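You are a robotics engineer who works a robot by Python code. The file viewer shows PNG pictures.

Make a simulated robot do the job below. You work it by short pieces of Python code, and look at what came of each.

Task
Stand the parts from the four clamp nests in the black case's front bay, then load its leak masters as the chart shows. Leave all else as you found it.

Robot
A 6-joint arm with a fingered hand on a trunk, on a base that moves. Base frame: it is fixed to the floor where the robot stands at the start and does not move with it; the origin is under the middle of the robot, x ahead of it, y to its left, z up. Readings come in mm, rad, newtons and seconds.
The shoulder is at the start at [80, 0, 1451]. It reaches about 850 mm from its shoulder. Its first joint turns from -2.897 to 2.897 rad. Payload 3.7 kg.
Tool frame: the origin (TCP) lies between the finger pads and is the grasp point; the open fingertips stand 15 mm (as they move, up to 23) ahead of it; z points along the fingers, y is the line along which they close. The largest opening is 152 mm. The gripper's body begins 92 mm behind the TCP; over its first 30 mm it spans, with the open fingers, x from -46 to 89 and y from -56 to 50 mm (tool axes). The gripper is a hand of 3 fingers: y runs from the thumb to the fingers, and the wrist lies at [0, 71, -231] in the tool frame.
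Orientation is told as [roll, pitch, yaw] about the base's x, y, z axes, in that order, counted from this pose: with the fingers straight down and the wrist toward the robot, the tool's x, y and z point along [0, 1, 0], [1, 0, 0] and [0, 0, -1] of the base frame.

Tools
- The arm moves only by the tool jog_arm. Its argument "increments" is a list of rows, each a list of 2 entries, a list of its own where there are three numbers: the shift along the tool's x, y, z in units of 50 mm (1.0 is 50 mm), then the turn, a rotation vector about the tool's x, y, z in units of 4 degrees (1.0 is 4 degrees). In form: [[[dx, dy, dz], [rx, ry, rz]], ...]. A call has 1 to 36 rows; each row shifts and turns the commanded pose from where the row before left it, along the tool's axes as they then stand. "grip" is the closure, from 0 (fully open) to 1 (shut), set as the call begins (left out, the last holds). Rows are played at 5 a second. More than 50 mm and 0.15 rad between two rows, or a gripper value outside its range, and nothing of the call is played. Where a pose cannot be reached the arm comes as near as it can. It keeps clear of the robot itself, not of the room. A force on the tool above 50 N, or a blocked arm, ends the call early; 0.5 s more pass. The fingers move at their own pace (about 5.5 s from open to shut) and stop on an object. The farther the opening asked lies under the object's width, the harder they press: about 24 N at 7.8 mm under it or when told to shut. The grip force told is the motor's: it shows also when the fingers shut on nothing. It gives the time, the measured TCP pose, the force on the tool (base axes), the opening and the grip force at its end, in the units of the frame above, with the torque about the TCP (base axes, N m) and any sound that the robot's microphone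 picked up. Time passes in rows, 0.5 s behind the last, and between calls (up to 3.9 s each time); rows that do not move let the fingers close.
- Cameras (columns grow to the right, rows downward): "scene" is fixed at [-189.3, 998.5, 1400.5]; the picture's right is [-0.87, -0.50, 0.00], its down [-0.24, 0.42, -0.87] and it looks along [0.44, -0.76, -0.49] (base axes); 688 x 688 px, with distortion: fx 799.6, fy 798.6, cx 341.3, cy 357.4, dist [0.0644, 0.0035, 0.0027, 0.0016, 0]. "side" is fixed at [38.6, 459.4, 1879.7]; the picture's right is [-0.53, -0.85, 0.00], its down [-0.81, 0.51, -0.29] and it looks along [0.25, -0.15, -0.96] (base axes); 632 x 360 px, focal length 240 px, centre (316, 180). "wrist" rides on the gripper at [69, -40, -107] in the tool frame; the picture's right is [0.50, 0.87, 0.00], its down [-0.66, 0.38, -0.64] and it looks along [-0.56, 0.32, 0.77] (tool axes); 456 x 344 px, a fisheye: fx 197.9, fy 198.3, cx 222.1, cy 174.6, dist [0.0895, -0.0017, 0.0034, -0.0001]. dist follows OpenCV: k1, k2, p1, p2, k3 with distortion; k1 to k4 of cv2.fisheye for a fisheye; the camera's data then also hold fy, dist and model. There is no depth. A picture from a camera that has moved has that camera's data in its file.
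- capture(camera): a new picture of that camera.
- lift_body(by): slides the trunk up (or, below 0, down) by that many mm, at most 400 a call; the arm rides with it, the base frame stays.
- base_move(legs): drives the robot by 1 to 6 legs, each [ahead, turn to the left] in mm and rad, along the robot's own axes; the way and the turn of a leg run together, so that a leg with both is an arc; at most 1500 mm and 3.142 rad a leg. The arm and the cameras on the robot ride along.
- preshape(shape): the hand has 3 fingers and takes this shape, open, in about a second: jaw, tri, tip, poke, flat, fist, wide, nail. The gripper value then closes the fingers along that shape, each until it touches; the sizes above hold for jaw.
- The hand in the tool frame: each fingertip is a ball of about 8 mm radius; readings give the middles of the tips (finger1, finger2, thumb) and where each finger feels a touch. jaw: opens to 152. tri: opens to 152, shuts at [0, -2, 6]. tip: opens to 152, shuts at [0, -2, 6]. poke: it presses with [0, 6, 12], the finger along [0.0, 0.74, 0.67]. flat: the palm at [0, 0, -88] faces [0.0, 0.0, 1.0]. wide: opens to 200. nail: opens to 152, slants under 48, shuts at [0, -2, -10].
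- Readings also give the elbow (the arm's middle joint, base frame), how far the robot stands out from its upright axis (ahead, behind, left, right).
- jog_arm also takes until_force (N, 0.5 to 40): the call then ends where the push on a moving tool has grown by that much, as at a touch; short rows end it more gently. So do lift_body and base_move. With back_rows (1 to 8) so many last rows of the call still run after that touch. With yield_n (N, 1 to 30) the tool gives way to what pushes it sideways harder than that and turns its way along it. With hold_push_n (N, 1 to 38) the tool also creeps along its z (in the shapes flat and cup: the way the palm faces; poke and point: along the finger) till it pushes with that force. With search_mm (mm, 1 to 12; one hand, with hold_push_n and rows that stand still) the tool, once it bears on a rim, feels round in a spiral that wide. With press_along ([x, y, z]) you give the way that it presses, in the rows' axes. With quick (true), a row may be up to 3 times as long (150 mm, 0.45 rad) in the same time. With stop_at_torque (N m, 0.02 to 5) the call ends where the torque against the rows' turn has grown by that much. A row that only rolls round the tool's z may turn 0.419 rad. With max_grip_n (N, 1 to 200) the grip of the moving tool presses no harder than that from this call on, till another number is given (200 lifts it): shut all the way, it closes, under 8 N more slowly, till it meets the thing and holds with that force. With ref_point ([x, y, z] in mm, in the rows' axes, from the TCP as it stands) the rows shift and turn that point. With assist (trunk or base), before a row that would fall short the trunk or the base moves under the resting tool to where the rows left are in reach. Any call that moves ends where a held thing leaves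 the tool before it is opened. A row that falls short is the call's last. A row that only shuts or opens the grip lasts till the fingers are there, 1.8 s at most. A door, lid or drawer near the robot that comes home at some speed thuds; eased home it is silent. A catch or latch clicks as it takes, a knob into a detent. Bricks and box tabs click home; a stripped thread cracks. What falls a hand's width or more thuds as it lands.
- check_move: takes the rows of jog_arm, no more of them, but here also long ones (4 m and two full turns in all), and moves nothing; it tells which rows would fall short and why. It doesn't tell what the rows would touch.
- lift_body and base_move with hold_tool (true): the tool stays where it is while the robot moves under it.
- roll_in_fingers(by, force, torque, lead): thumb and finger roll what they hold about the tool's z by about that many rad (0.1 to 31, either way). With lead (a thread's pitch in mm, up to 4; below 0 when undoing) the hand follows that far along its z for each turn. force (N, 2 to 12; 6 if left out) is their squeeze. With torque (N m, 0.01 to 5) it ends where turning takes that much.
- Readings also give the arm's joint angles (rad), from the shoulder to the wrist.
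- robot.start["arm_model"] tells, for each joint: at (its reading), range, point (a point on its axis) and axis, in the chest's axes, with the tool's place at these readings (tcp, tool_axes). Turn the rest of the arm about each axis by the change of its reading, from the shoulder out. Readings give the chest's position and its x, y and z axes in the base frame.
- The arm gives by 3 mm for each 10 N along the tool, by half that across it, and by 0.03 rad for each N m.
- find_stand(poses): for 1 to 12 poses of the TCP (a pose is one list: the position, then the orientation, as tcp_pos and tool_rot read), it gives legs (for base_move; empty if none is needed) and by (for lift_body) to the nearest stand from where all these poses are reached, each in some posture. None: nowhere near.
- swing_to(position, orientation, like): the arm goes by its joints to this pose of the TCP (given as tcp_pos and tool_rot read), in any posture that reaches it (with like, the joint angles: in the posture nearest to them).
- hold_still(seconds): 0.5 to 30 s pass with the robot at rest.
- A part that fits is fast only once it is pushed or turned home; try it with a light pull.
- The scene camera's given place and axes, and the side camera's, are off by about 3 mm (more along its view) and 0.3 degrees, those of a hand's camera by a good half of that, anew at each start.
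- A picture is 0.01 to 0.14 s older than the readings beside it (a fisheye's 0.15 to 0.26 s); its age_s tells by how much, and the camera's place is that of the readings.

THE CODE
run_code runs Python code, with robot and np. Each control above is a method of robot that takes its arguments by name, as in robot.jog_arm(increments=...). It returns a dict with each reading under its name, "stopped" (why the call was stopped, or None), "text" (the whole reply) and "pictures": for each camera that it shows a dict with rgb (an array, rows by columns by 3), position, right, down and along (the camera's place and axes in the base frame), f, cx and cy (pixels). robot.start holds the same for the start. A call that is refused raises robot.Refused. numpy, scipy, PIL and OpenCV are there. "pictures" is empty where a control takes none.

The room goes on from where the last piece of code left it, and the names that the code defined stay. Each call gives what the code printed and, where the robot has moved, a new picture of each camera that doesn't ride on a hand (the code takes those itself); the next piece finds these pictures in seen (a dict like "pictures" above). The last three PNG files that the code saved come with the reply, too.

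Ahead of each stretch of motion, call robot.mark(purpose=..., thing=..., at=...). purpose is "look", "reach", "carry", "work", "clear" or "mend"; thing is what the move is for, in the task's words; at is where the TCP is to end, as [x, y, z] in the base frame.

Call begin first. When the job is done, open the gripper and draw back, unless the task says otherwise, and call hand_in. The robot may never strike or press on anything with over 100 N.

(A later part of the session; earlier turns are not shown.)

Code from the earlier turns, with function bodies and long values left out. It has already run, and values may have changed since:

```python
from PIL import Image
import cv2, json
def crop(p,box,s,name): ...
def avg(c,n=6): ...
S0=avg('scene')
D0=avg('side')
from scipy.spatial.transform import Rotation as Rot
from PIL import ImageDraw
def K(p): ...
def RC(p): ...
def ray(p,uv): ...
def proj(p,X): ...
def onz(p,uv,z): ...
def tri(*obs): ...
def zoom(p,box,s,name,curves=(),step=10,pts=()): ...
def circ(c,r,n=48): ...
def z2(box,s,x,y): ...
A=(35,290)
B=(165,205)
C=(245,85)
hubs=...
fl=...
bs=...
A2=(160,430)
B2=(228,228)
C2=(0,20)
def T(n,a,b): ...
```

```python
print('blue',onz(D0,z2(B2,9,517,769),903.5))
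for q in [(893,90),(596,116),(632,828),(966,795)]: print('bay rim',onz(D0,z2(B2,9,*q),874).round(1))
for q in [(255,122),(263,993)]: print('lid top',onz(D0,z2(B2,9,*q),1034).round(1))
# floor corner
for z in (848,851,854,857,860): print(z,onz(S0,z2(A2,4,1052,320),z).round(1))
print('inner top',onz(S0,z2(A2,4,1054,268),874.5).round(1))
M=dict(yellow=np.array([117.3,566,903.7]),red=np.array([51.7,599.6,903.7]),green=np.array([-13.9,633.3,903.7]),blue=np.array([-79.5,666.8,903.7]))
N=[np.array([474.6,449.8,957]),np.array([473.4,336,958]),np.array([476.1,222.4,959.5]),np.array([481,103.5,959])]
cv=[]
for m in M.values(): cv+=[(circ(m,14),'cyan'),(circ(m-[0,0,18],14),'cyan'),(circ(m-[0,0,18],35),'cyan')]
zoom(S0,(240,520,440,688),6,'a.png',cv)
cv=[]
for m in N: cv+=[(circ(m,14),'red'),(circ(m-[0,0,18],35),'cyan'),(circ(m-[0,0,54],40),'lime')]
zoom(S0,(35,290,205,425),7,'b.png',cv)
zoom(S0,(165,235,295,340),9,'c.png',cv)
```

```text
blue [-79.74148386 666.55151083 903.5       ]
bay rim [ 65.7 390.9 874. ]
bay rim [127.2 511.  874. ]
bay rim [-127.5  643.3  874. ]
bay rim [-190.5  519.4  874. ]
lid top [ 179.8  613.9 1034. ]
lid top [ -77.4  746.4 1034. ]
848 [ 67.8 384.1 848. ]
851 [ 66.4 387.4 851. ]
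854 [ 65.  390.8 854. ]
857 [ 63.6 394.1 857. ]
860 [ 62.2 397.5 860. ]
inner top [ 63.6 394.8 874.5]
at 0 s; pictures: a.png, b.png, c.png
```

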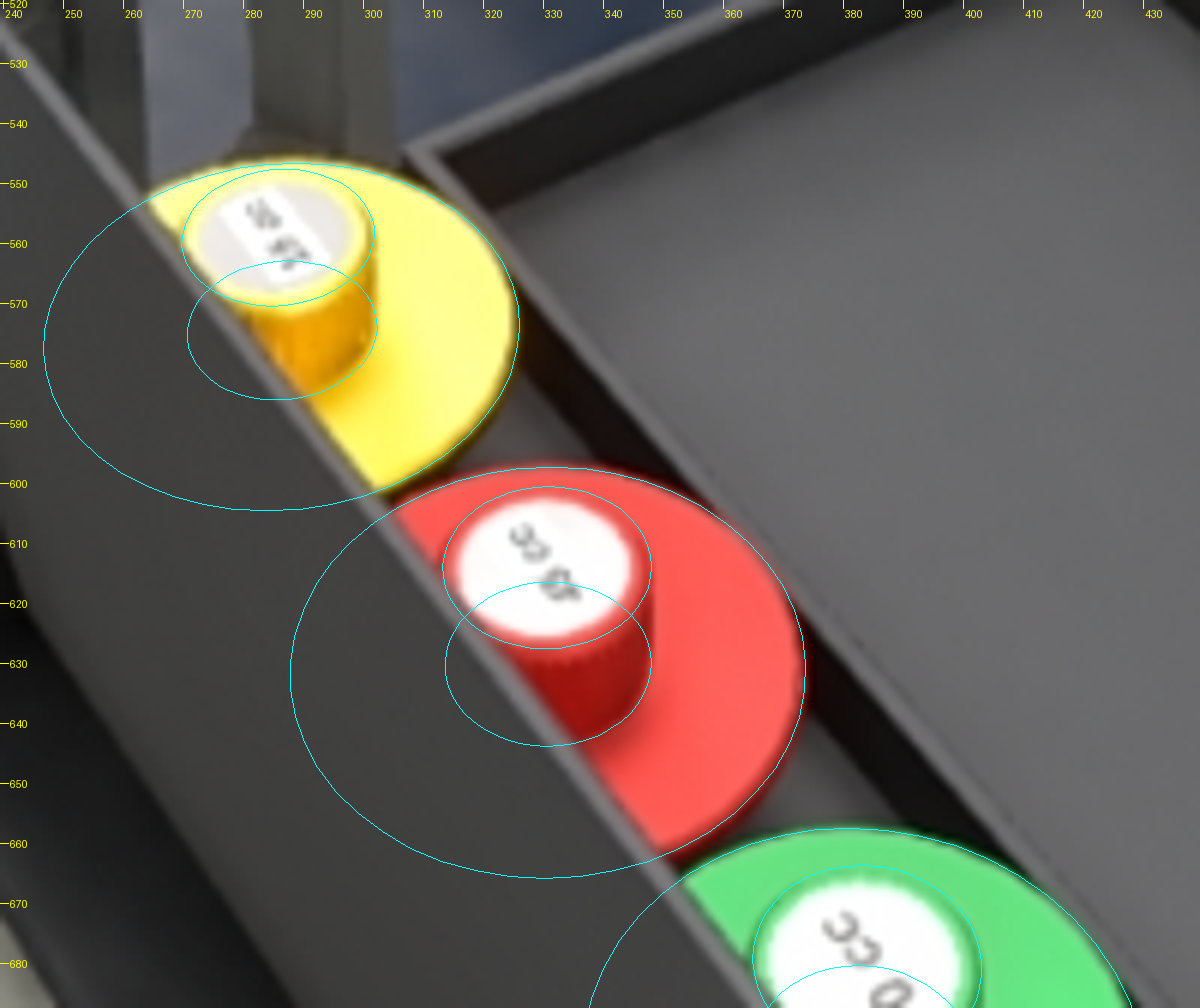

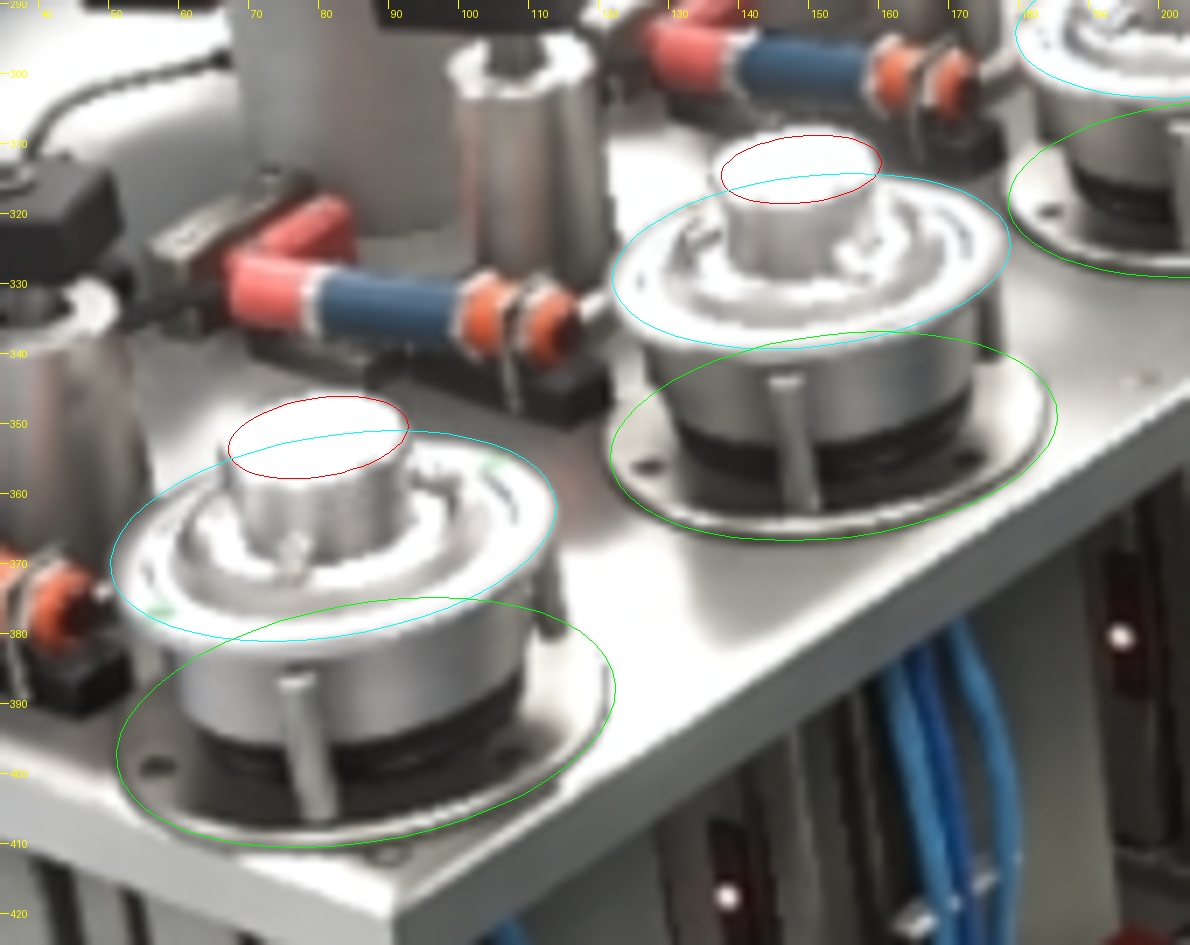

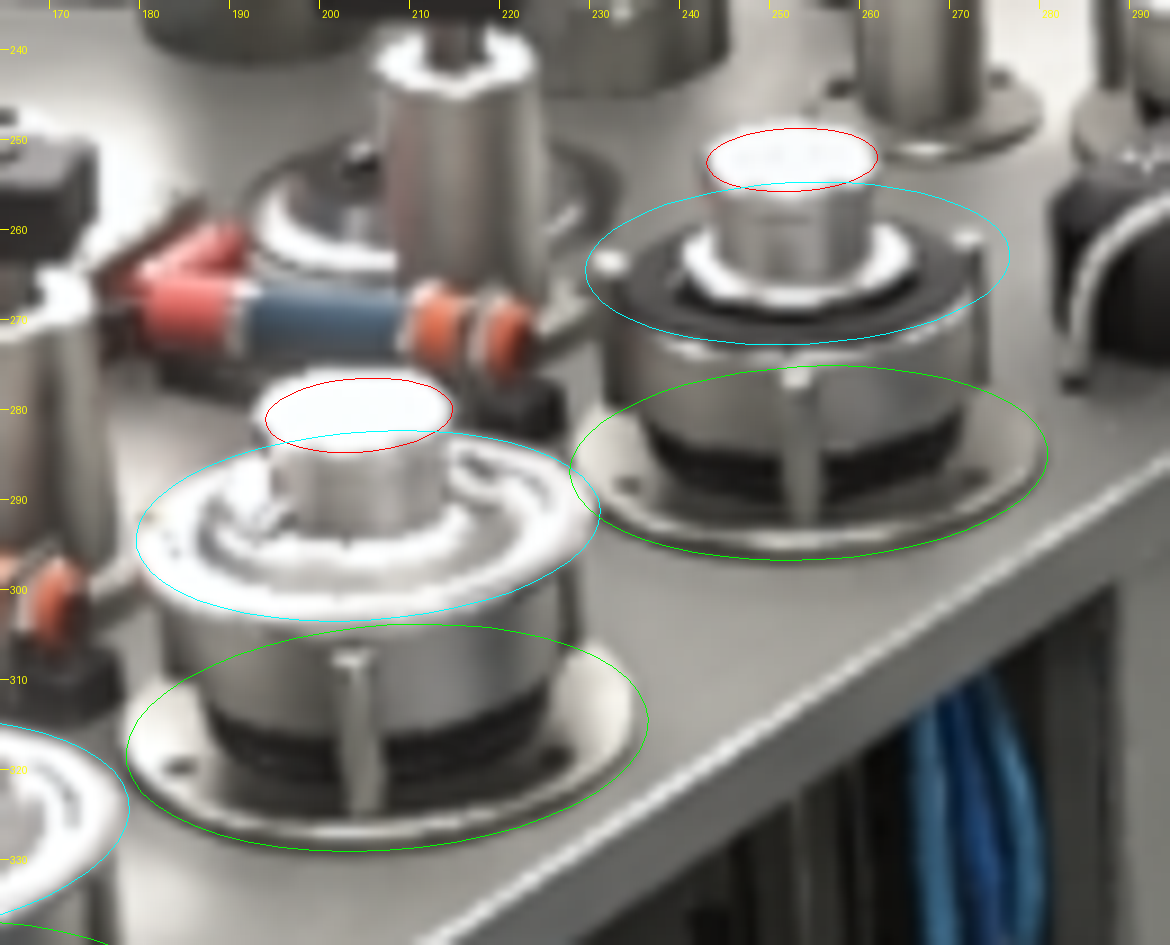

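```python
from scipy.optimize import least_squares
AM=robot.start['arm_model']
R0=np.array([[0,1,0],[1,0,0],[0,0,-1.]]).T
def Rt(rpy): return Rot.from_euler('xyz',rpy).as_matrix()@R0
def Ry(deg): return Rt([0,0,np.radians(deg)])
def fk(q):
    R=np.eye(3);t=np.zeros(3);pts=[]
    for i in range(7):
        a=np.array(AM['axis'][i]);p=np.array(AM['point'][i]); pts.append(R@p+t)
        if np.linalg.norm(a)<.5: continue
        Ri=Rot.from_rotvec(a/np.linalg.norm(a)*(q[i]-AM['at'][i])).as_matrix()
        t=t+R@(p-Ri@p);R=R@Ri
    return R@np.array(AM['tcp'])+t,R@np.array(AM['tool_axes']).T,pts
idx=[0,1,3,4,5,6];lo=np.array(AM['range'])[idx,0];hi=np.array(AM['range'])[idx,1]
def ik(X,R,head,zc,q0):
    H=Rot.from_euler('z',head).as_matrix();Xc=H.T@(np.array(X)-[0,0,zc]);Rc=H.T@R
    def f(x):
        q=np.zeros(7);q[idx]=x;p,r,_=fk(q);return np.r_[p-Xc,200*Rot.from_matrix(r@Rc.T).as_rotvec()]
    s=least_squares(f,np.clip(np.array(q0)[idx],lo+1e-3,hi-1e-3),bounds=(lo,hi));q=np.zeros(7);q[idx]=s.x
    return q,np.linalg.norm(s.fun)
U=np.array([-.889,.458,0]);V=np.array([.458,.889,0]);O=np.array([63.6,394.8,857])
BAY=[O+U*s+V*t for s,t in[(240,86),(174,44),(108,86),(42,44)]]
print(np.round(BAY))
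poses=[('N%d'%(i+1),N[i]+[0,0,2],y) for i,y in enumerate([140,135,130,125])]+[('B%d'%i,BAY[i]+[0,0,48],185) for i in range(4)]+[(k,m+[0,0,2],200) for k,m in M.items()]
for head,zc in[(0,1220),(60,1220),(70,1220),(70,1250)]:
    print(head,zc)
    q=[0.5,1.5,0,.8,-1,-1.2,-1]
    for n,X,y in poses:
        q,e=ik(X,Ry(y),np.radians(head),zc,q); q2,e2=ik(X+[0,0,80],Ry(y),np.radians(head),zc,q)
        print(' ',n,q.round(2),round(e,1),round(e2,1))
def wrap(d): return (np.radians(d)+np.pi)%(2*np.pi)-np.pi
print(robot.find_stand(poses=[[*map(float,X),0,0,float(wrap(y))] for n,X,y in poses])['text'])
zoom(D0,(316,0,632,360),3.4,'a.png',step=20)
zoom(S0,(290,0,450,130),7,'b.png')
zoom(D0,(170,0,400,130),5,'c.png',step=20)
```

```text
[[-110.  581.  857.]
 [ -71.  514.  857.]
 [   7.  521.  857.]
 [  46.  453.  857.]]
0 1220
  N1 [-0.97  1.3   0.    0.51 -0.72 -1.81 -1.65] 0.0 0.0
  N2 [-0.85  0.93  0.    1.29 -0.86 -2.01 -2.04] 30.2 54.4
  N3 [-0.71  0.69  0.    1.77 -0.97 -2.01 -2.29] 51.5 73.4
  N4 [-0.48  0.57  0.    2.02 -0.97 -2.01 -2.47] 52.0 74.7
  B0 [-2.    1.33  0.    0.24 -0.66 -1.72 -1.28] 18.9 15.4
  B1 [-1.98  1.4   0.    0.03 -0.67 -1.77 -1.28] 28.3 32.6
  B2 [-1.84  1.4   0.    0.03 -0.69 -1.73 -1.4 ] 40.6 45.0
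  B3 [-1.8   1.37  0.    0.03 -0.71 -1.84 -1.49] 88.2 94.1
  yellow [-1.63  1.41  0.    0.03 -0.68 -1.41 -1.77] 35.6 39.4
  red [-1.73  1.42  0.    0.03 -0.7  -1.39 -1.65] 9.8 13.5
  green [-1.83  1.33  0.    0.24 -0.7  -1.44 -1.61] 18.1 14.4
  blue [-1.9   1.33  0.    0.24 -0.7  -1.38 -1.5 ] 51.2 47.3
60 1220
  N1 [ 0.21  1.12  0.    0.92 -0.75 -1.91 -1.91] 0.0 0.0
  N2 [ 0.35  0.87  0.    1.44 -0.84 -2.01 -2.19] 20.1 45.6
  N3 [ 0.53  0.71  0.    1.77 -0.87 -2.01 -2.39] 33.4 58.9
  N4 [ 0.79  0.65  0.    1.92 -0.81 -2.01 -2.53] 29.7 57.9
  B0 [-0.93  1.06  0.    0.8  -0.75 -2.01 -1.57] 21.6 35.5
  B1 [-0.94  0.63  0.    1.61 -0.93 -2.01 -1.9 ] 65.6 91.4
  B2 [-0.77  0.61  0.    1.68 -0.91 -2.01 -2.04] 48.3 75.4
  B3 [-0.73  0.38  0.    2.07 -0.98 -2.01 -2.19] 61.5 86.9
  yellow [-0.5   0.73  0.    1.57 -0.69 -1.91 -2.31] 0.0 11.6
  red [-0.63  0.83  0.    1.36 -0.72 -1.89 -2.15] 0.0 4.2
  green [-0.74  0.97  0.    1.04 -0.72 -1.83 -1.96] 0.0 0.0
  blue [-0.84  1.33  0.    0.24 -0.7  -1.54 -1.59] 0.8 0.0
70 1220
  N1 [ 0.4   1.14  0.    0.88 -0.74 -1.88 -1.91] 0.0 0.0
  N2 [ 0.55  0.9   0.    1.41 -0.81 -2.01 -2.18] 13.3 39.1
  N3 [ 0.74  0.74  0.    1.72 -0.84 -2.01 -2.38] 27.2 53.5
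  N4 [ 0.99  0.69  0.    1.86 -0.78 -2.01 -2.52] 23.5 52.3
  B0 [-0.74  1.02  0.    0.87 -0.77 -2.01 -1.63] 27.9 42.3
  B1 [-0.75  0.59  0.    1.67 -0.94 -2.01 -1.94] 66.1 91.5
  B2 [-0.57  0.59  0.    1.73 -0.92 -2.01 -2.07] 47.9 75.0
  B3 [-0.53  0.37  0.    2.1  -0.97 -2.01 -2.22] 59.7 85.5
  yellow [-0.3   0.72  0.    1.6  -0.68 -1.91 -2.34] 0.0 11.9
  red [-0.43  0.81  0.    1.4  -0.71 -1.9  -2.18] 0.0 5.8
  green [-0.55  0.94  0.    1.11 -0.72 -1.84 -2.  ] 0.0 0.0
  blue [-0.65  1.19  0.    0.56 -0.7  -1.67 -1.73] 0.0 0.0
70 1250
  N1 [ 0.4   1.1   0.    0.86 -0.73 -1.83 -1.86] 0.0 0.0
  N2 [ 0.56  0.85  0.    1.41 -0.78 -2.01 -2.13] 1.5 30.5
  N3 [ 0.75  0.7   0.    1.7  -0.8  -2.01 -2.32] 14.9 44.8
  N4 [ 1.01  0.65  0.    1.84 -0.73 -2.01 -2.47] 10.2 42.8
  B0 [-0.74  0.93  0.    0.98 -0.76 -2.01 -1.6 ] 15.5 40.3
  B1 [-0.73  0.57  0.    1.62 -0.88 -2.01 -1.86] 53.8 83.4
  B2 [-0.56  0.56  0.    1.68 -0.86 -2.01 -2.  ] 35.2 66.2
  B3 [-0.51  0.33  0.    2.05 -0.9  -2.01 -2.14] 46.9 77.6
  yellow [-0.3   0.67  0.    1.56 -0.66 -1.85 -2.28] 0.0 0.0
  red [-0.43  0.76  0.    1.36 -0.7  -1.84 -2.13] 0.0 0.0
  green [-0.55  0.9   0.    1.07 -0.71 -1.78 -1.94] 0.0 0.0
  blue [-0.65  1.19  0.    0.44 -0.7  -1.58 -1.65] 0.0 0.0
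legs: None
by: None
at 0 s; pictures: scene, side, a.png, b.png, c.png
```

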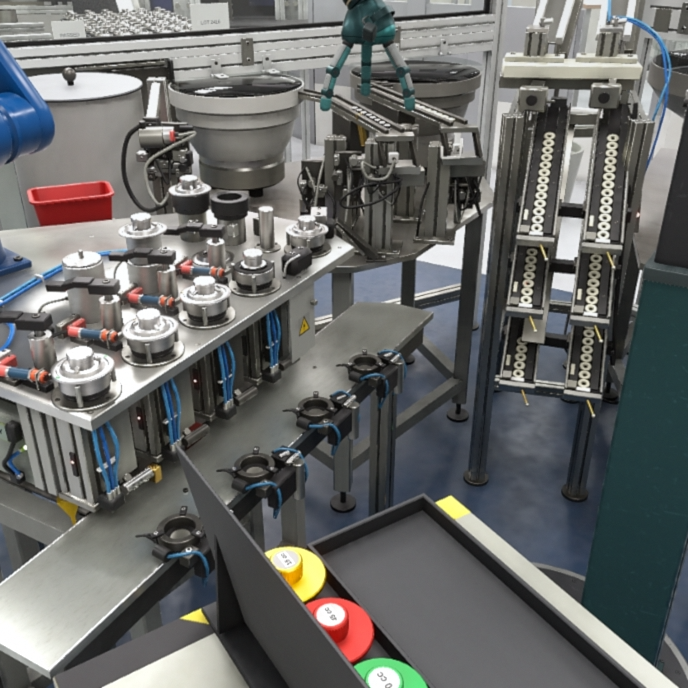

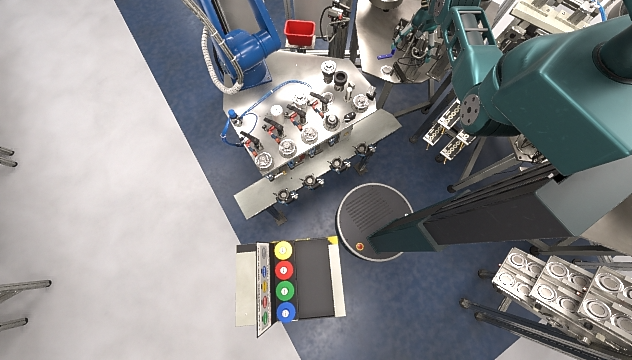

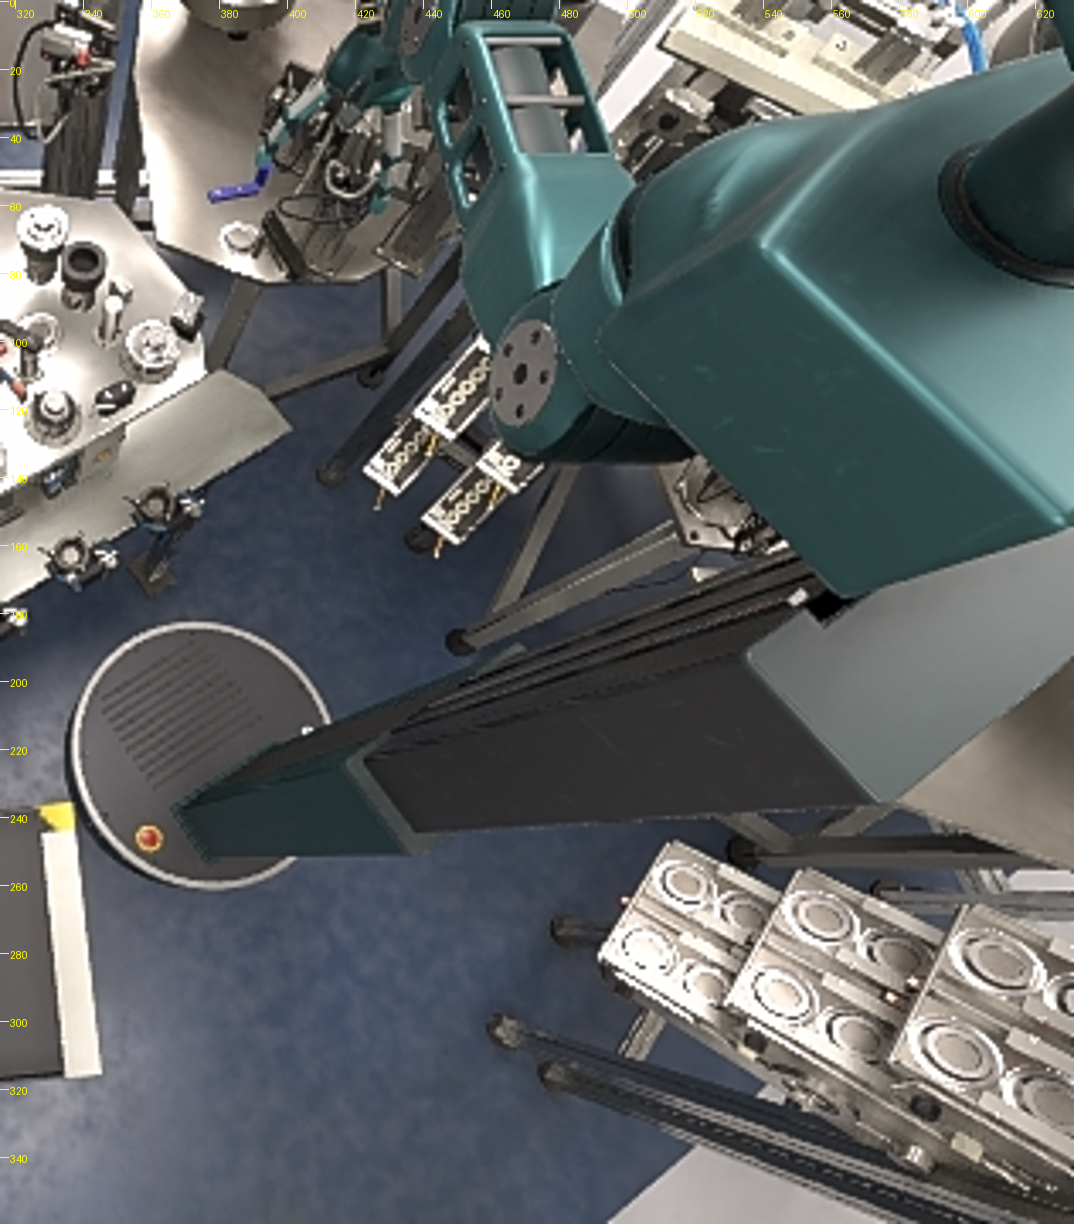

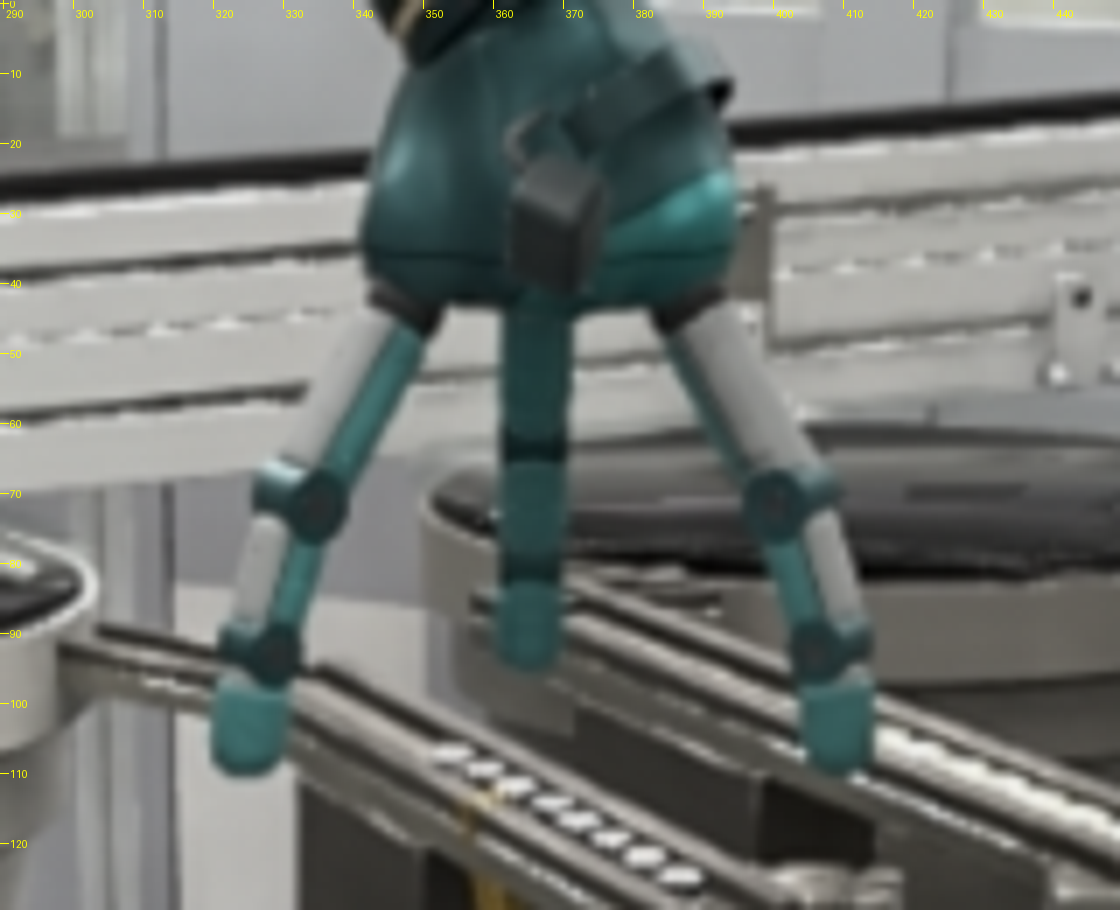

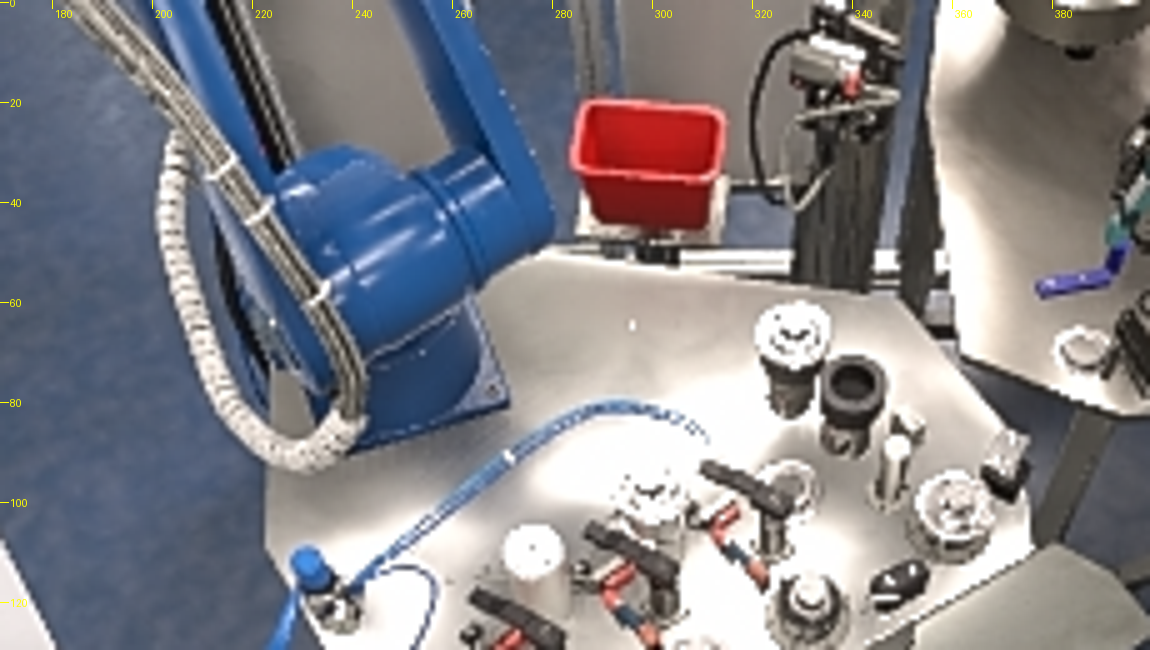

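```python
def ikq(X,y,head,zc,q0=None):
    h=np.radians(head);az=np.arctan2(X[1]-80*np.sin(h),X[0]-80*np.cos(h));rel=(np.radians(y)-az)%(2*np.pi)
    if q0 is None: q0=[h-az,.8,0,1.2,-.7*np.sin(rel),-1.5,max(-2.9,-rel)]
    return ik(X,Ry(y),h,zc,q0)
for head,zc in[(70,1260),(70,1300),(70,1340)]:
    print(head,zc)
    for n,X,y in poses:
        s=''
        el=[]
        for yy in range(120,280,10):
            ok=True
            for dz in (0,80):
                q,e=ikq(X+[0,0,dz],yy,head,zc)
                if e>.5 or q[5]<-1.97 or q[3]<.35: ok=False;break
                el.append(fk(q)[2][3][2]+zc)
            s+=(' %d'%yy if ok else '  . ')
        print('  %-7s'%n,s,' elbow z',round(min(el)) if el else None)
```

```text
70 1260
  N1        .   .  140 150 160 170 180 190 200 210  .   .   .   .   .   .   elbow z 1064
  N2        .   .   .   .   .  170 180 190  .   .   .   .   .   .   .   .   elbow z 1021
  N3        .   .   .   .   .   .   .   .   .   .   .   .   .   .   .   .   elbow z 1000
  N4        .   .   .   .   .   .   .   .   .   .   .   .   .   .   .   .   elbow z 992
  B0        .   .   .   .   .   .   .   .   .   .  220 230 240 250 260 270  elbow z 1004
  B1        .   .   .   .   .   .   .   .   .   .   .   .   .   .   .   .   elbow z 967
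  B2        .   .   .   .   .   .   .   .   .   .   .   .   .   .   .   .   elbow z 965
  B3        .   .   .   .   .   .   .   .   .   .   .   .   .   .   .   .   elbow z 943
  yellow    .   .   .   .   .   .   .   .   .  210 220 230 240  .   .   .   elbow z 989
  red       .   .   .   .   .   .   .   .  200 210 220 230 240 250  .   .   elbow z 1005
  green     .   .   .   .   .   .   .   .  200 210 220 230 240 250 260  .   elbow z 1027
  blue      .   .   .   .   .   .   .   .  200 210 220 230 240 250 260 270  elbow z 1060
70 1300
  N1        .  130 140 150 160 170 180 190 200 210  .   .   .   .   .   .   elbow z 1089
  N2        .   .   .   .  160 170 180 190  .   .   .   .   .   .   .   .   elbow z 1044
  N3        .   .   .   .   .  170 180  .   .   .   .   .   .   .   .   .   elbow z 1023
  N4        .   .   .   .   .   .   .   .   .   .   .   .   .   .   .   .   elbow z 1015
  B0        .   .   .   .   .   .   .   .   .  210 220 230 240 250 260 270  elbow z 1032
  B1        .   .   .   .   .   .   .   .   .   .   .   .  240 250 260 270  elbow z 995
  B2        .   .   .   .   .   .   .   .   .   .   .  230 240 250 260  .   elbow z 994
  B3        .   .   .   .   .   .   .   .   .   .   .   .   .   .   .   .   elbow z 973
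  yellow    .   .   .   .   .   .   .   .  200 210 220 230 240  .   .   .   elbow z 1017
  red       .   .   .   .   .   .   .  190 200 210 220 230 240 250  .   .   elbow z 1033
  green     .   .   .   .   .   .  180 190 200 210 220 230 240 250 260  .   elbow z 1055
  blue      .   .   .   .   .   .   .   .   .  210 220 230 240 250 260 270  elbow z 1091
70 1340
  N1        .   .  140 150 160 170 180 190 200 210  .   .   .   .   .   .   elbow z 1117
  N2        .   .  140 150 160 170 180 190 200  .   .   .   .   .   .   .   elbow z 1071
  N3        .   .   .  150 160 170 180  .   .   .   .   .   .   .   .   .   elbow z 1050
  N4        .   .  140 150 160 170  .   .   .   .   .   .   .   .   .   .   elbow z 1042
  B0        .   .   .   .   .   .   .   .  200 210 220 230 240 250 260 270  elbow z 1063
  B1        .   .   .   .   .   .   .   .   .   .  220 230 240 250 260 270  elbow z 1027
  B2        .   .   .   .   .   .   .   .   .  210 220 230 240 250 260  .   elbow z 1026
  B3        .   .   .   .   .   .   .   .   .   .  220 230 240 250  .   .   elbow z 1007
  yellow    .   .   .   .   .   .  180 190 200 210 220 230 240 250  .   .   elbow z 1048
  red       .   .   .   .   .   .  180 190 200 210 220 230 240 250  .   .   elbow z 1062
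  green     .   .   .   .   .   .  180 190 200 210 220 230 240 250 260  .   elbow z 1087
  blue      .   .   .   .   .   .   .   .   .   .  220 230 240 250 260 270  elbow z 1126
at 0 s; pictures: none, as the robot has not moved
```

```python
print('blue robot joint',tri((S0,(45,128)),(D0,(277,43))))
print('tall nest part',tri((S0,z2(C2,3.4,641,537)),(D0,(170+795/5,322/5))))
print('black block',tri((S0,z2(B,7,1076,45)),(D0,z2(C,9,1143,40))))
# lid edge in the plane of the case's end
def onplane(p,uv,X0,n):
    d=ray(p,uv);return p['position']+d*np.dot(X0-p['position'],n)/np.dot(d,n)
loc=lambda X:np.array([(X-O)@U,(X-O)@V,X[2]]).round(1)
print('lid top',loc(np.array([180.5,614.4,1034])),'masters',[loc(m) for m in M.values()])
for q in[(66,60),(150,330),(218,545)]: print(loc(onplane(S0,z2(A2,4,*q),np.array([180.5,614.4,1034]),U)))
for q in[(263,993),(390,880),(445,838)]: print(loc(onplane(D0,z2(B2,9,*q),np.array([-77.4,746.4,1034]),U)))
head=72
h=np.radians(head);X0=Rot.from_euler('z',h).apply([510.9,-312.4,1101.5]);print(X0)
q=np.array(AM['at'])
for a in np.linspace(0,1,12):
    X=X0+(np.array([474.6,449.8,1101])-X0)*a;q,e=ik(X,Ry(72+(180-72)*a),h,1450.5,q);print(round(a,2),q.round(2),round(e,1))
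for n,y in[('blue',225),('green',205),('yellow',205)]: print(n,ikq(M[n]+[0,0,2],y,72,1340))
```

```text
blue robot joint (array([ 808.7,  163. , 1112. ]), [1.5, 1.5])
tall nest part (array([ 688. ,  -11.3, 1010.4]), [2.4, 2.4])
black block (array([ 515. , -138.2,  945.6]), [0.4, 0.4])
lid top [  -3.3  248.8 1034. ] masters [array([ 30.7, 176.8, 903.7]), array([104.4, 176.6, 903.7]), array([178.1, 176.5, 903.7]), array([251.8, 176.3, 903.7])]
[  -3.3  251.4 1033.9]
[ -3.3 240.4 961.1]
[ -3.3 230.2 896.2]
[ 286.4  248.  1034.1]
[286.4 227.5 907.6]
[286.4 214.5 850.4]
[ 454.98683812  389.35786513 1101.5       ]
0.0 [ 0.56  1.36  0.    0.03 -0.38 -1.99 -0.61] 0.8
0.09 [ 0.54  1.36  0.    0.03 -0.46 -1.93 -0.75] 2.2
0.18 [ 0.52  1.36  0.    0.03 -0.53 -1.87 -0.89] 4.4
0.27 [ 0.5   1.35  0.    0.03 -0.59 -1.8  -1.03] 7.4
0.36 [ 0.48  1.35  0.    0.03 -0.64 -1.72 -1.16] 10.9
0.45 [ 0.47  1.35  0.    0.03 -0.68 -1.64 -1.29] 14.9
0.55 [ 0.46  1.35  0.    0.03 -0.7  -1.55 -1.42] 19.2
0.64 [ 0.46  1.35  0.    0.03 -0.71 -1.46 -1.55] 23.6
0.73 [ 0.46  1.35  0.    0.03 -0.7  -1.36 -1.69] 28.0
0.82 [ 0.46  1.35  0.    0.03 -0.68 -1.27 -1.84] 32.1
0.91 [ 0.46  1.35  0.    0.03 -0.63 -1.17 -2.  ] 35.8
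1.0 [ 0.47  1.36  0.    0.03 -0.56 -1.08 -2.17] 38.6
blue (array([-0.5917724 ,  0.96906582,  0.        ,  0.58505315, -0.63593344,
       -1.23940875, -1.9633948 ]), np.float64(9.812266000781344e-12))
green (array([-0.50626381,  0.81905615,  0.        ,  0.89906384, -0.6741162 ,
       -1.52943071, -1.85238793]), np.float64(2.166907738230161e-13))
yellow (array([-0.25200925,  0.54353225,  0.        ,  1.42971173, -0.59993115,
       -1.58804107, -2.20046435]), np.float64(8.409627377613554e-13))
at 0 s; pictures: none, as the robot has not moved
```

```python
from scipy.interpolate import PchipInterpolator
from scipy.spatial.transform import Slerp
LOG=[]
def show(r,tag=''):
    LOG.append((tag,r))
    print(tag,'t',r['time'],'stop:',r['stopped'],'tcp',r['tcp_pos'],'rot',r['tool_rot'],'F',r['force'],'T',r['wrist_torque'],'w',r['width'],'ff',r['finger_force'])
    print('    q',r['joint angles'],'elbow',r['elbow'],'chest',r['chest position'],'tips',r['fingertips'])
    ex={k:v for k,v in r.items() if k not in robot.start and k not in('pictures','text')}
    if ex: print('    ',ex)
    return r
def to_rows(X0,R0_,Xs,Rs):
    rows=[];X,R=np.array(X0,float),R0_
    for x,r in zip(Xs,Rs):
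        rows.append([(R.T@(x-X)/50).tolist(),(np.degrees(Rot.from_matrix(R.T@r).as_rotvec())/4).tolist()]);X,R=x,r
    return rows
def ease(n): 
    t=np.arange(1,n+1)/n; return t-0.6*np.sin(2*np.pi*t)/(2*np.pi)
s=ease(24)
rows=to_rows(X0,Ry(72),[X0+(np.array([474.6,449.8,1101])-X0)*a for a in s],[Ry(72+108*a) for a in s])
print(robot.check_move(increments=rows)['text'])
```

```text
would fall short: row 9, 11, 13, 15, 17, 19, 21 (row 9: joint 3 at its end (1 is at the shoulder); short by 2.0 mm and 0.105 rad; another posture of the arm reaches the last pose; with assist the robot looks for a place from which the rows are in reach)
fingertips at the last pose, as now bent (base frame): [[493.0, -296.0, 1096.0], [632.0, -251.0, 1096.0], [601.0, -393.0, 1096.0]]
at 0 s; pictures: scene, side
```

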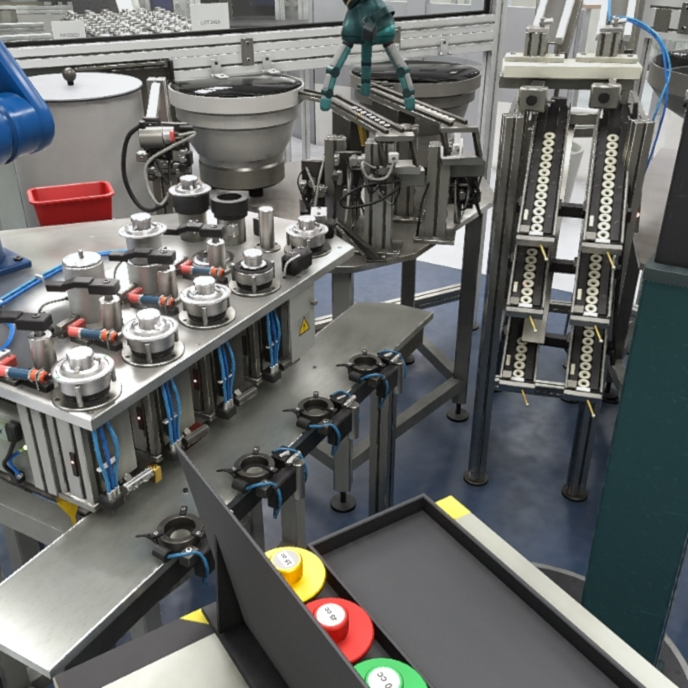

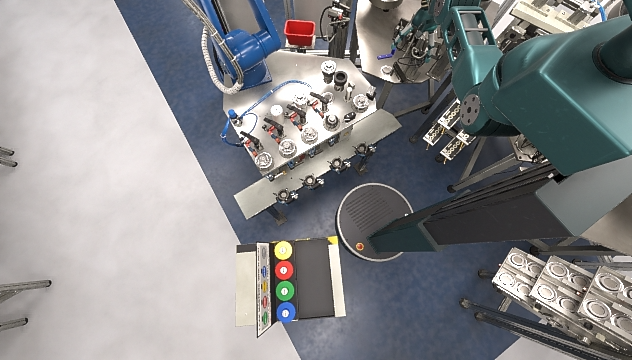

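```python
robot.mark(purpose='reach',thing='part in the first clamp nest',at=[474.6,449.8,962])
r=show(robot.base_move(legs=[[0,float(np.radians(72))]]),'turn')
print(r['robot x, y, heading'],r['chest axes'])
for y in (130,140,150): print(y,ikq(np.array([465,420,1101]),y,72,1450.5))
W=robot.capture(camera='wrist')['pictures']['wrist'];W1=W
cv=[]
for m in N: cv+=[(circ(m,14),'red'),(circ(m-[0,0,18],35),'cyan')]
zoom(W,(0,0,456,344),2.6,'a.png',cv,step=50)
```

```text
turn t 3.7 stop: None tcp [452.8, 392.1, 1101.8] rot [0.002, 0.001, 1.263] F [0.6, 0.1, -0.2] T [0.0, 0.0, -0.02] w 152.0 ff 0.1
    q [0.559, 1.363, 0.0, 0.023, -0.38, -1.979, -0.602] elbow [286.4, 298.1, 1416.4] chest [0.6, -1.1, 1450.5] tips [[73.2, 43.2, 6.7], [-73.0, 42.2, 6.1], [-0.2, -83.7, 6.5]]
[1.4, -0.0, 1.26] [[0.3016, 0.9534, 0.0001], [-0.9534, 0.3016, 0.0004], [0.0004, -0.0002, 1.0]]
130 (array([ 0.46724132,  0.96697741,  0.        ,  0.91185793, -0.73211805,
       -1.86305375, -1.70536466]), np.float64(1.3205299427564919e-13))
140 (array([ 0.46715227,  0.91444439,  0.        ,  1.02465194, -0.71757002,
       -1.79876836, -1.87405283]), np.float64(1.5936074707457563e-12))
150 (array([ 0.4710487 ,  0.86848493,  0.        ,  1.12244426, -0.68033767,
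       -1.73218689, -2.03644378]), np.float64(1.8895660504306462e-13))
at 4 s; pictures: scene, side, a.png
```

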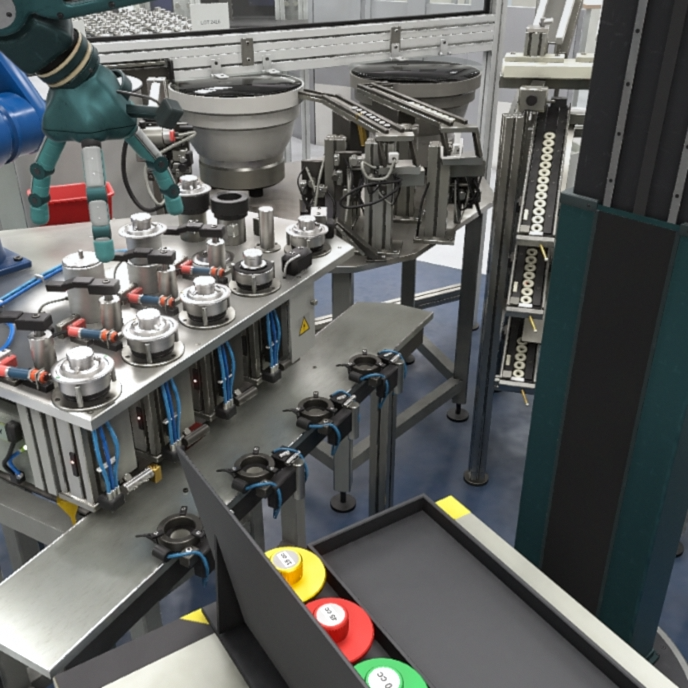

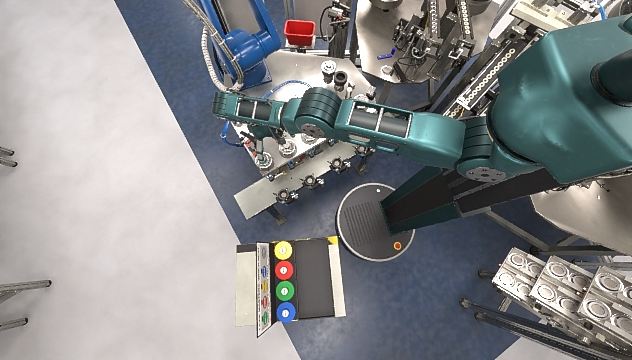

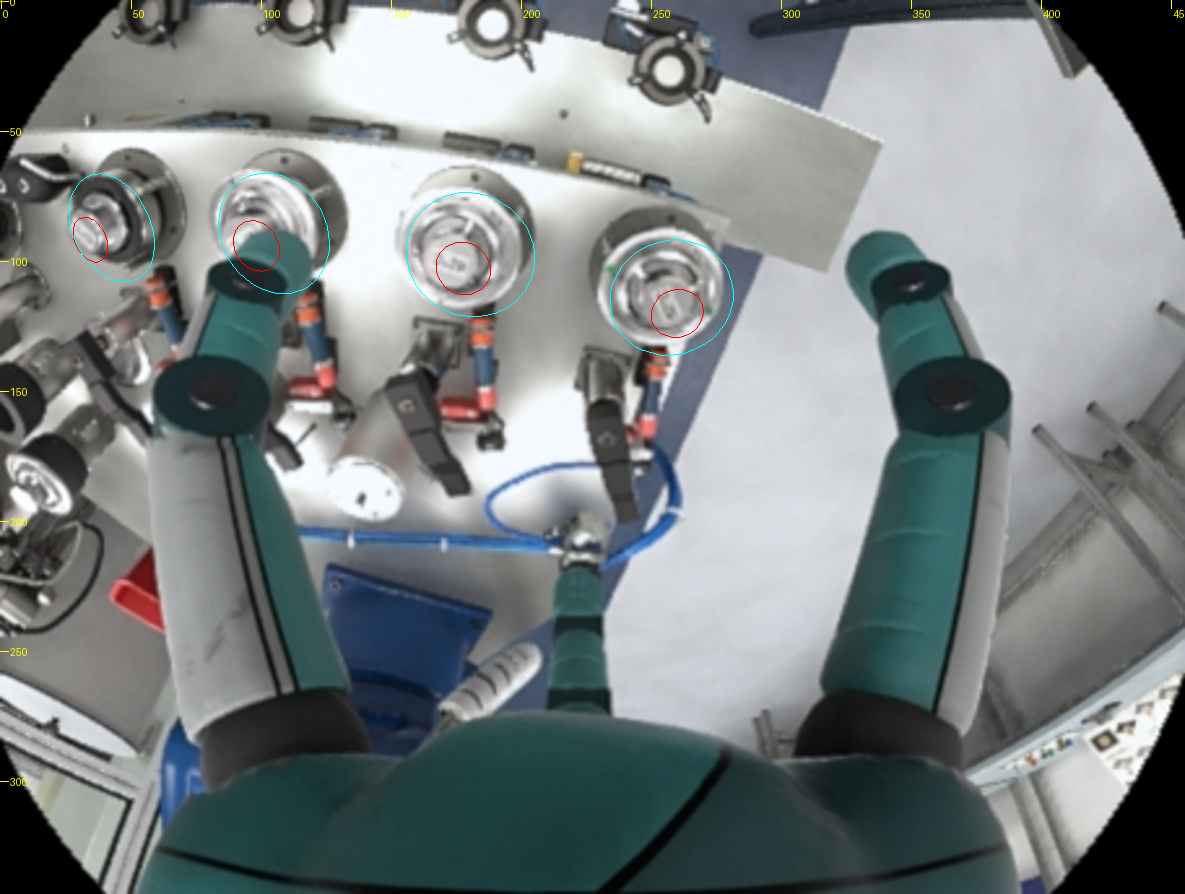

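```python
def state():
    r=robot.capture(camera='wrist'); return r
r=state();print({k:v for k,v in r.items() if k not in('pictures','text')})
W1=avg('wrist',4);S1=avg('scene',4)
def tipsW(r): return np.array(r['tcp_pos'])+np.array(r['fingertips'])@Rt(r['tool_rot']).T
def ball(p,c,rad=8):
    d=c-p['position'];d/=np.linalg.norm(d);a=np.cross(d,[0,0.01,1]);a/=np.linalg.norm(a);b=np.cross(d,a)
    t=np.linspace(0,2*np.pi,30);return c+rad*(np.outer(np.cos(t),a)+np.outer(np.sin(t),b))
r1=r if 'tcp_pos' in r else LOG[-1][1]
zoom(S1,(15,160,200,275),6.5,'a.png',[(ball(S1,t),'red') for t in tipsW(r1)])
zoom(S0,(300,60,430,125),9,'b.png',[(ball(S0,t),'red') for t in tipsW(robot.start)])
zoom(W1,(10,40,380,240),3.6,'c.png',cv+[(ball(W1,t),'red') for t in tipsW(r1)],step=20)
```

```text
{'stopped': None, 'taken': ''}
at 4 s; pictures: a.png, b.png, c.png
```

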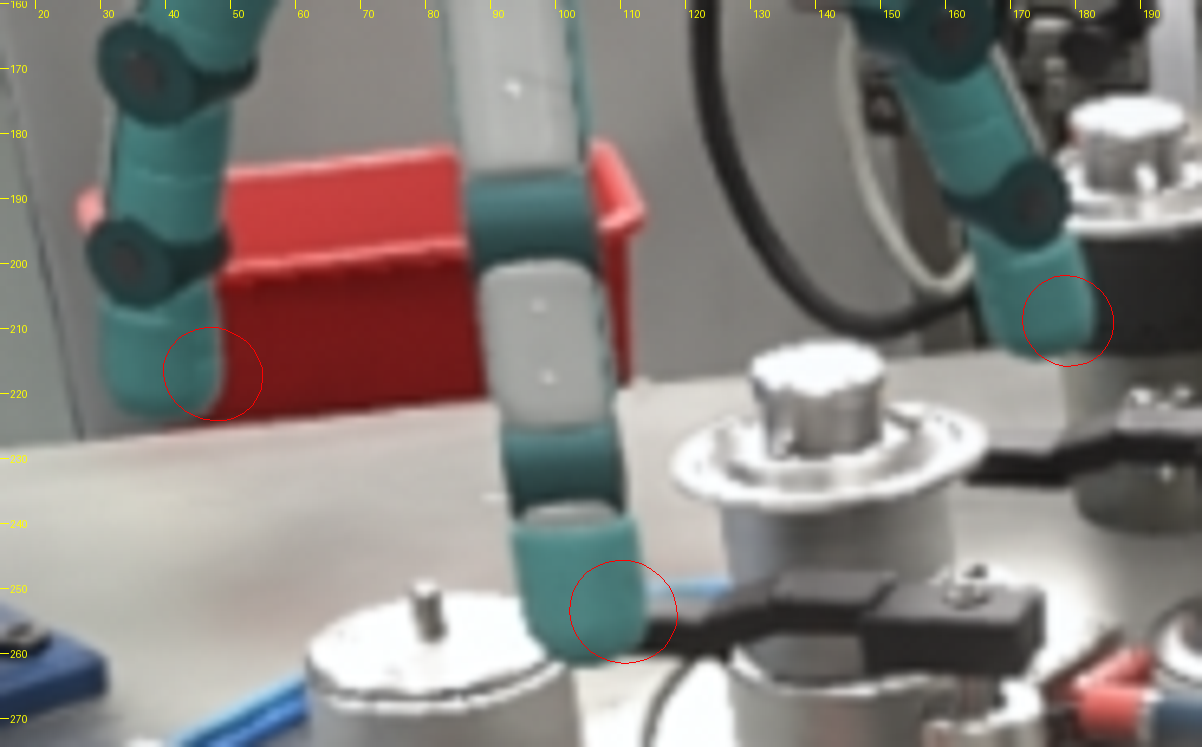

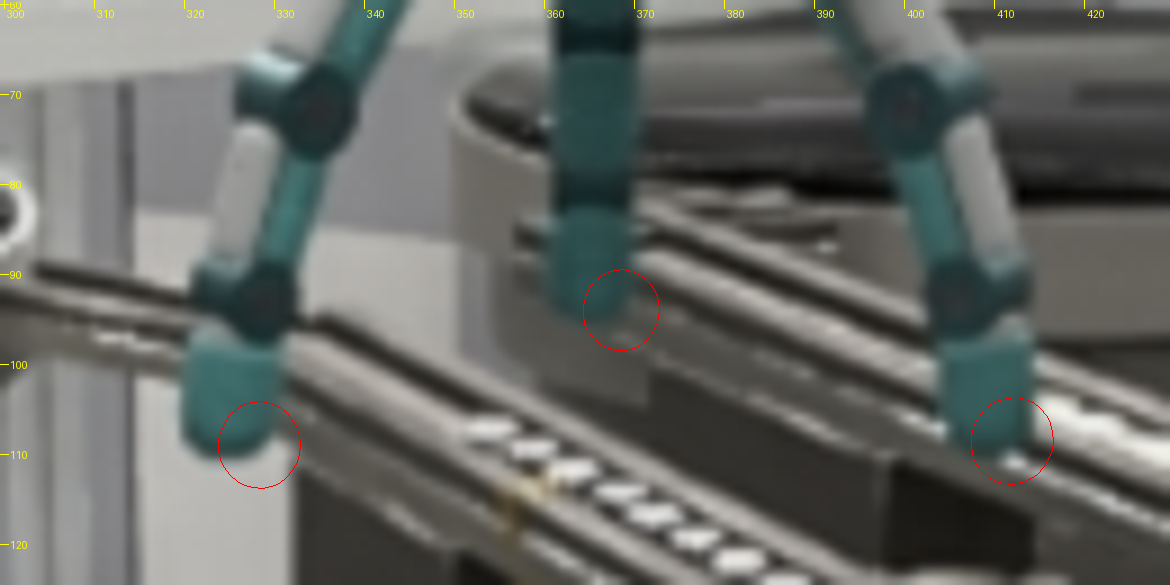

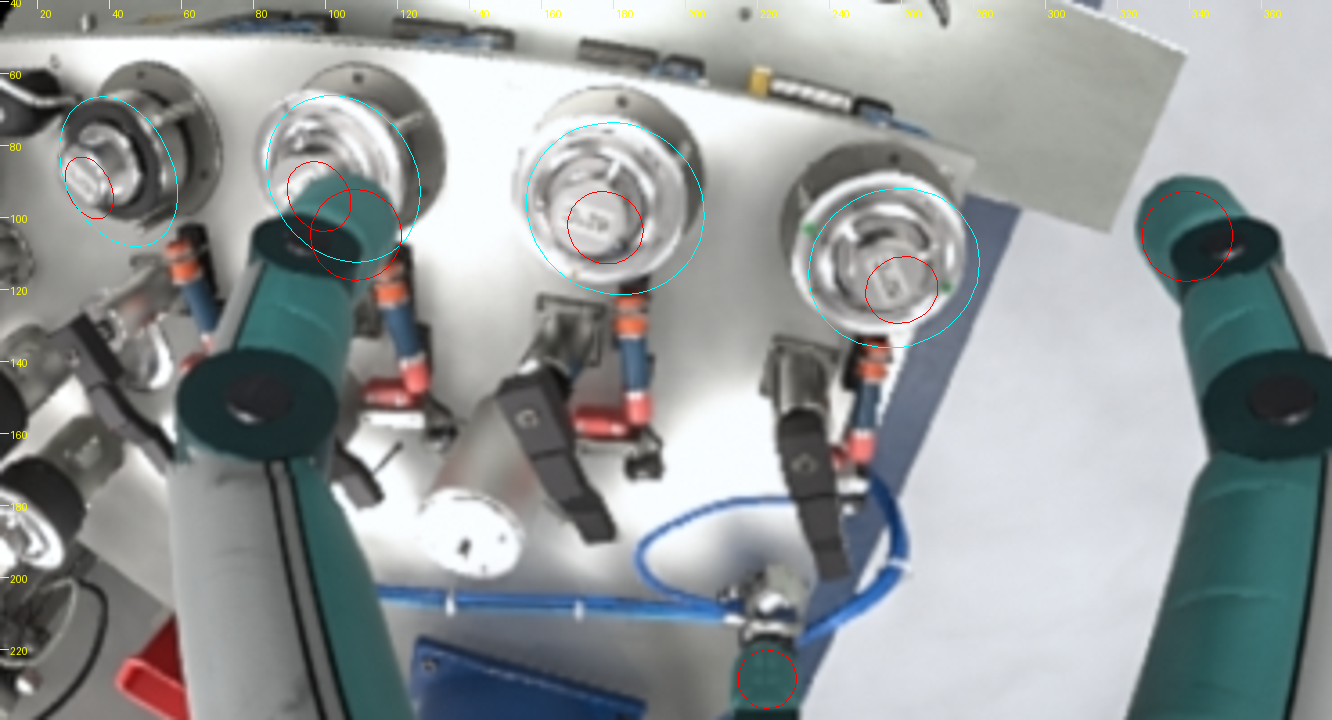

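```python
HEAD=72.4
q,e=ikq(np.array([462,420,1101]),130,HEAD,1450.5)
r=show(robot.swing_to(position=[462,420,1101],orientation=[0,0,float(wrap(130))],like=q.tolist()),'swing')
W2=avg('wrist',4);S2=avg('scene',3);r2=r
X=np.array(r['tcp_pos']);R=Rt(r['tool_rot'])
s=ease(16);sl=Slerp([0,1],Rot.from_matrix([R,Ry(180)]))
rows=to_rows(X,R,[X+(np.array([470,445,1101])-X)*a for a in s],sl(np.clip(s,0,1)).as_matrix())
c=robot.check_move(increments=rows);print(c['text'])
if 'fall short' not in c['text'] or 'fall short: none' in c['text'].lower():
    r=show(robot.jog_arm(increments=rows,grip=0.68),'over N1');r3=r
    W3=avg('wrist',4);S3=avg('scene',3)
    zoom(W3,(0,0,456,344),2.6,'b.png',cv,step=50)
zoom(W2,(0,0,456,344),2.6,'a.png',cv,step=50)
```

```text
swing t 5.8 stop: None tcp [462.7, 419.7, 1101.2] rot [-0.001, 0.003, 2.272] F [0.5, -0.4, 0.2] T [0.01, 0.0, 0.03] w 152.0 ff 0.2
    q [0.471, 0.955, 0.0, 0.934, -0.737, -1.869, -1.71] elbow [234.7, 289.6, 1282.0] chest [0.1, -0.7, 1450.9] tips [[73.2, 43.2, 6.7], [-73.0, 42.2, 6.1], [-0.2, -83.7, 6.5]]
every row is in reach
fingertips at the last pose, as now bent (base frame): [[427.0, 372.0, 1095.0], [428.0, 518.0, 1095.0], [553.0, 445.0, 1095.0]]
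over N1 t 9.2 stop: None tcp [469.1, 445.9, 1100.1] rot [0.002, -0.002, 3.138] F [-0.5, 0.4, 0.2] T [-0.01, -0.01, 0.02] w 47.9 ff 0.0
    q [0.487, 0.833, 0.0, 1.192, -0.469, -1.499, -2.456] elbow [222.8, 273.0, 1243.9] chest [0.4, -0.8, 1450.9] tips [[28.5, 16.2, 6.3], [-28.7, 15.6, 5.9], [0.3, -33.2, 6.7]]
     {"joints allow a turn about the tool's z of": [1.047, -0.524]}
at 9 s; pictures: scene, side, b.png, a.png
```

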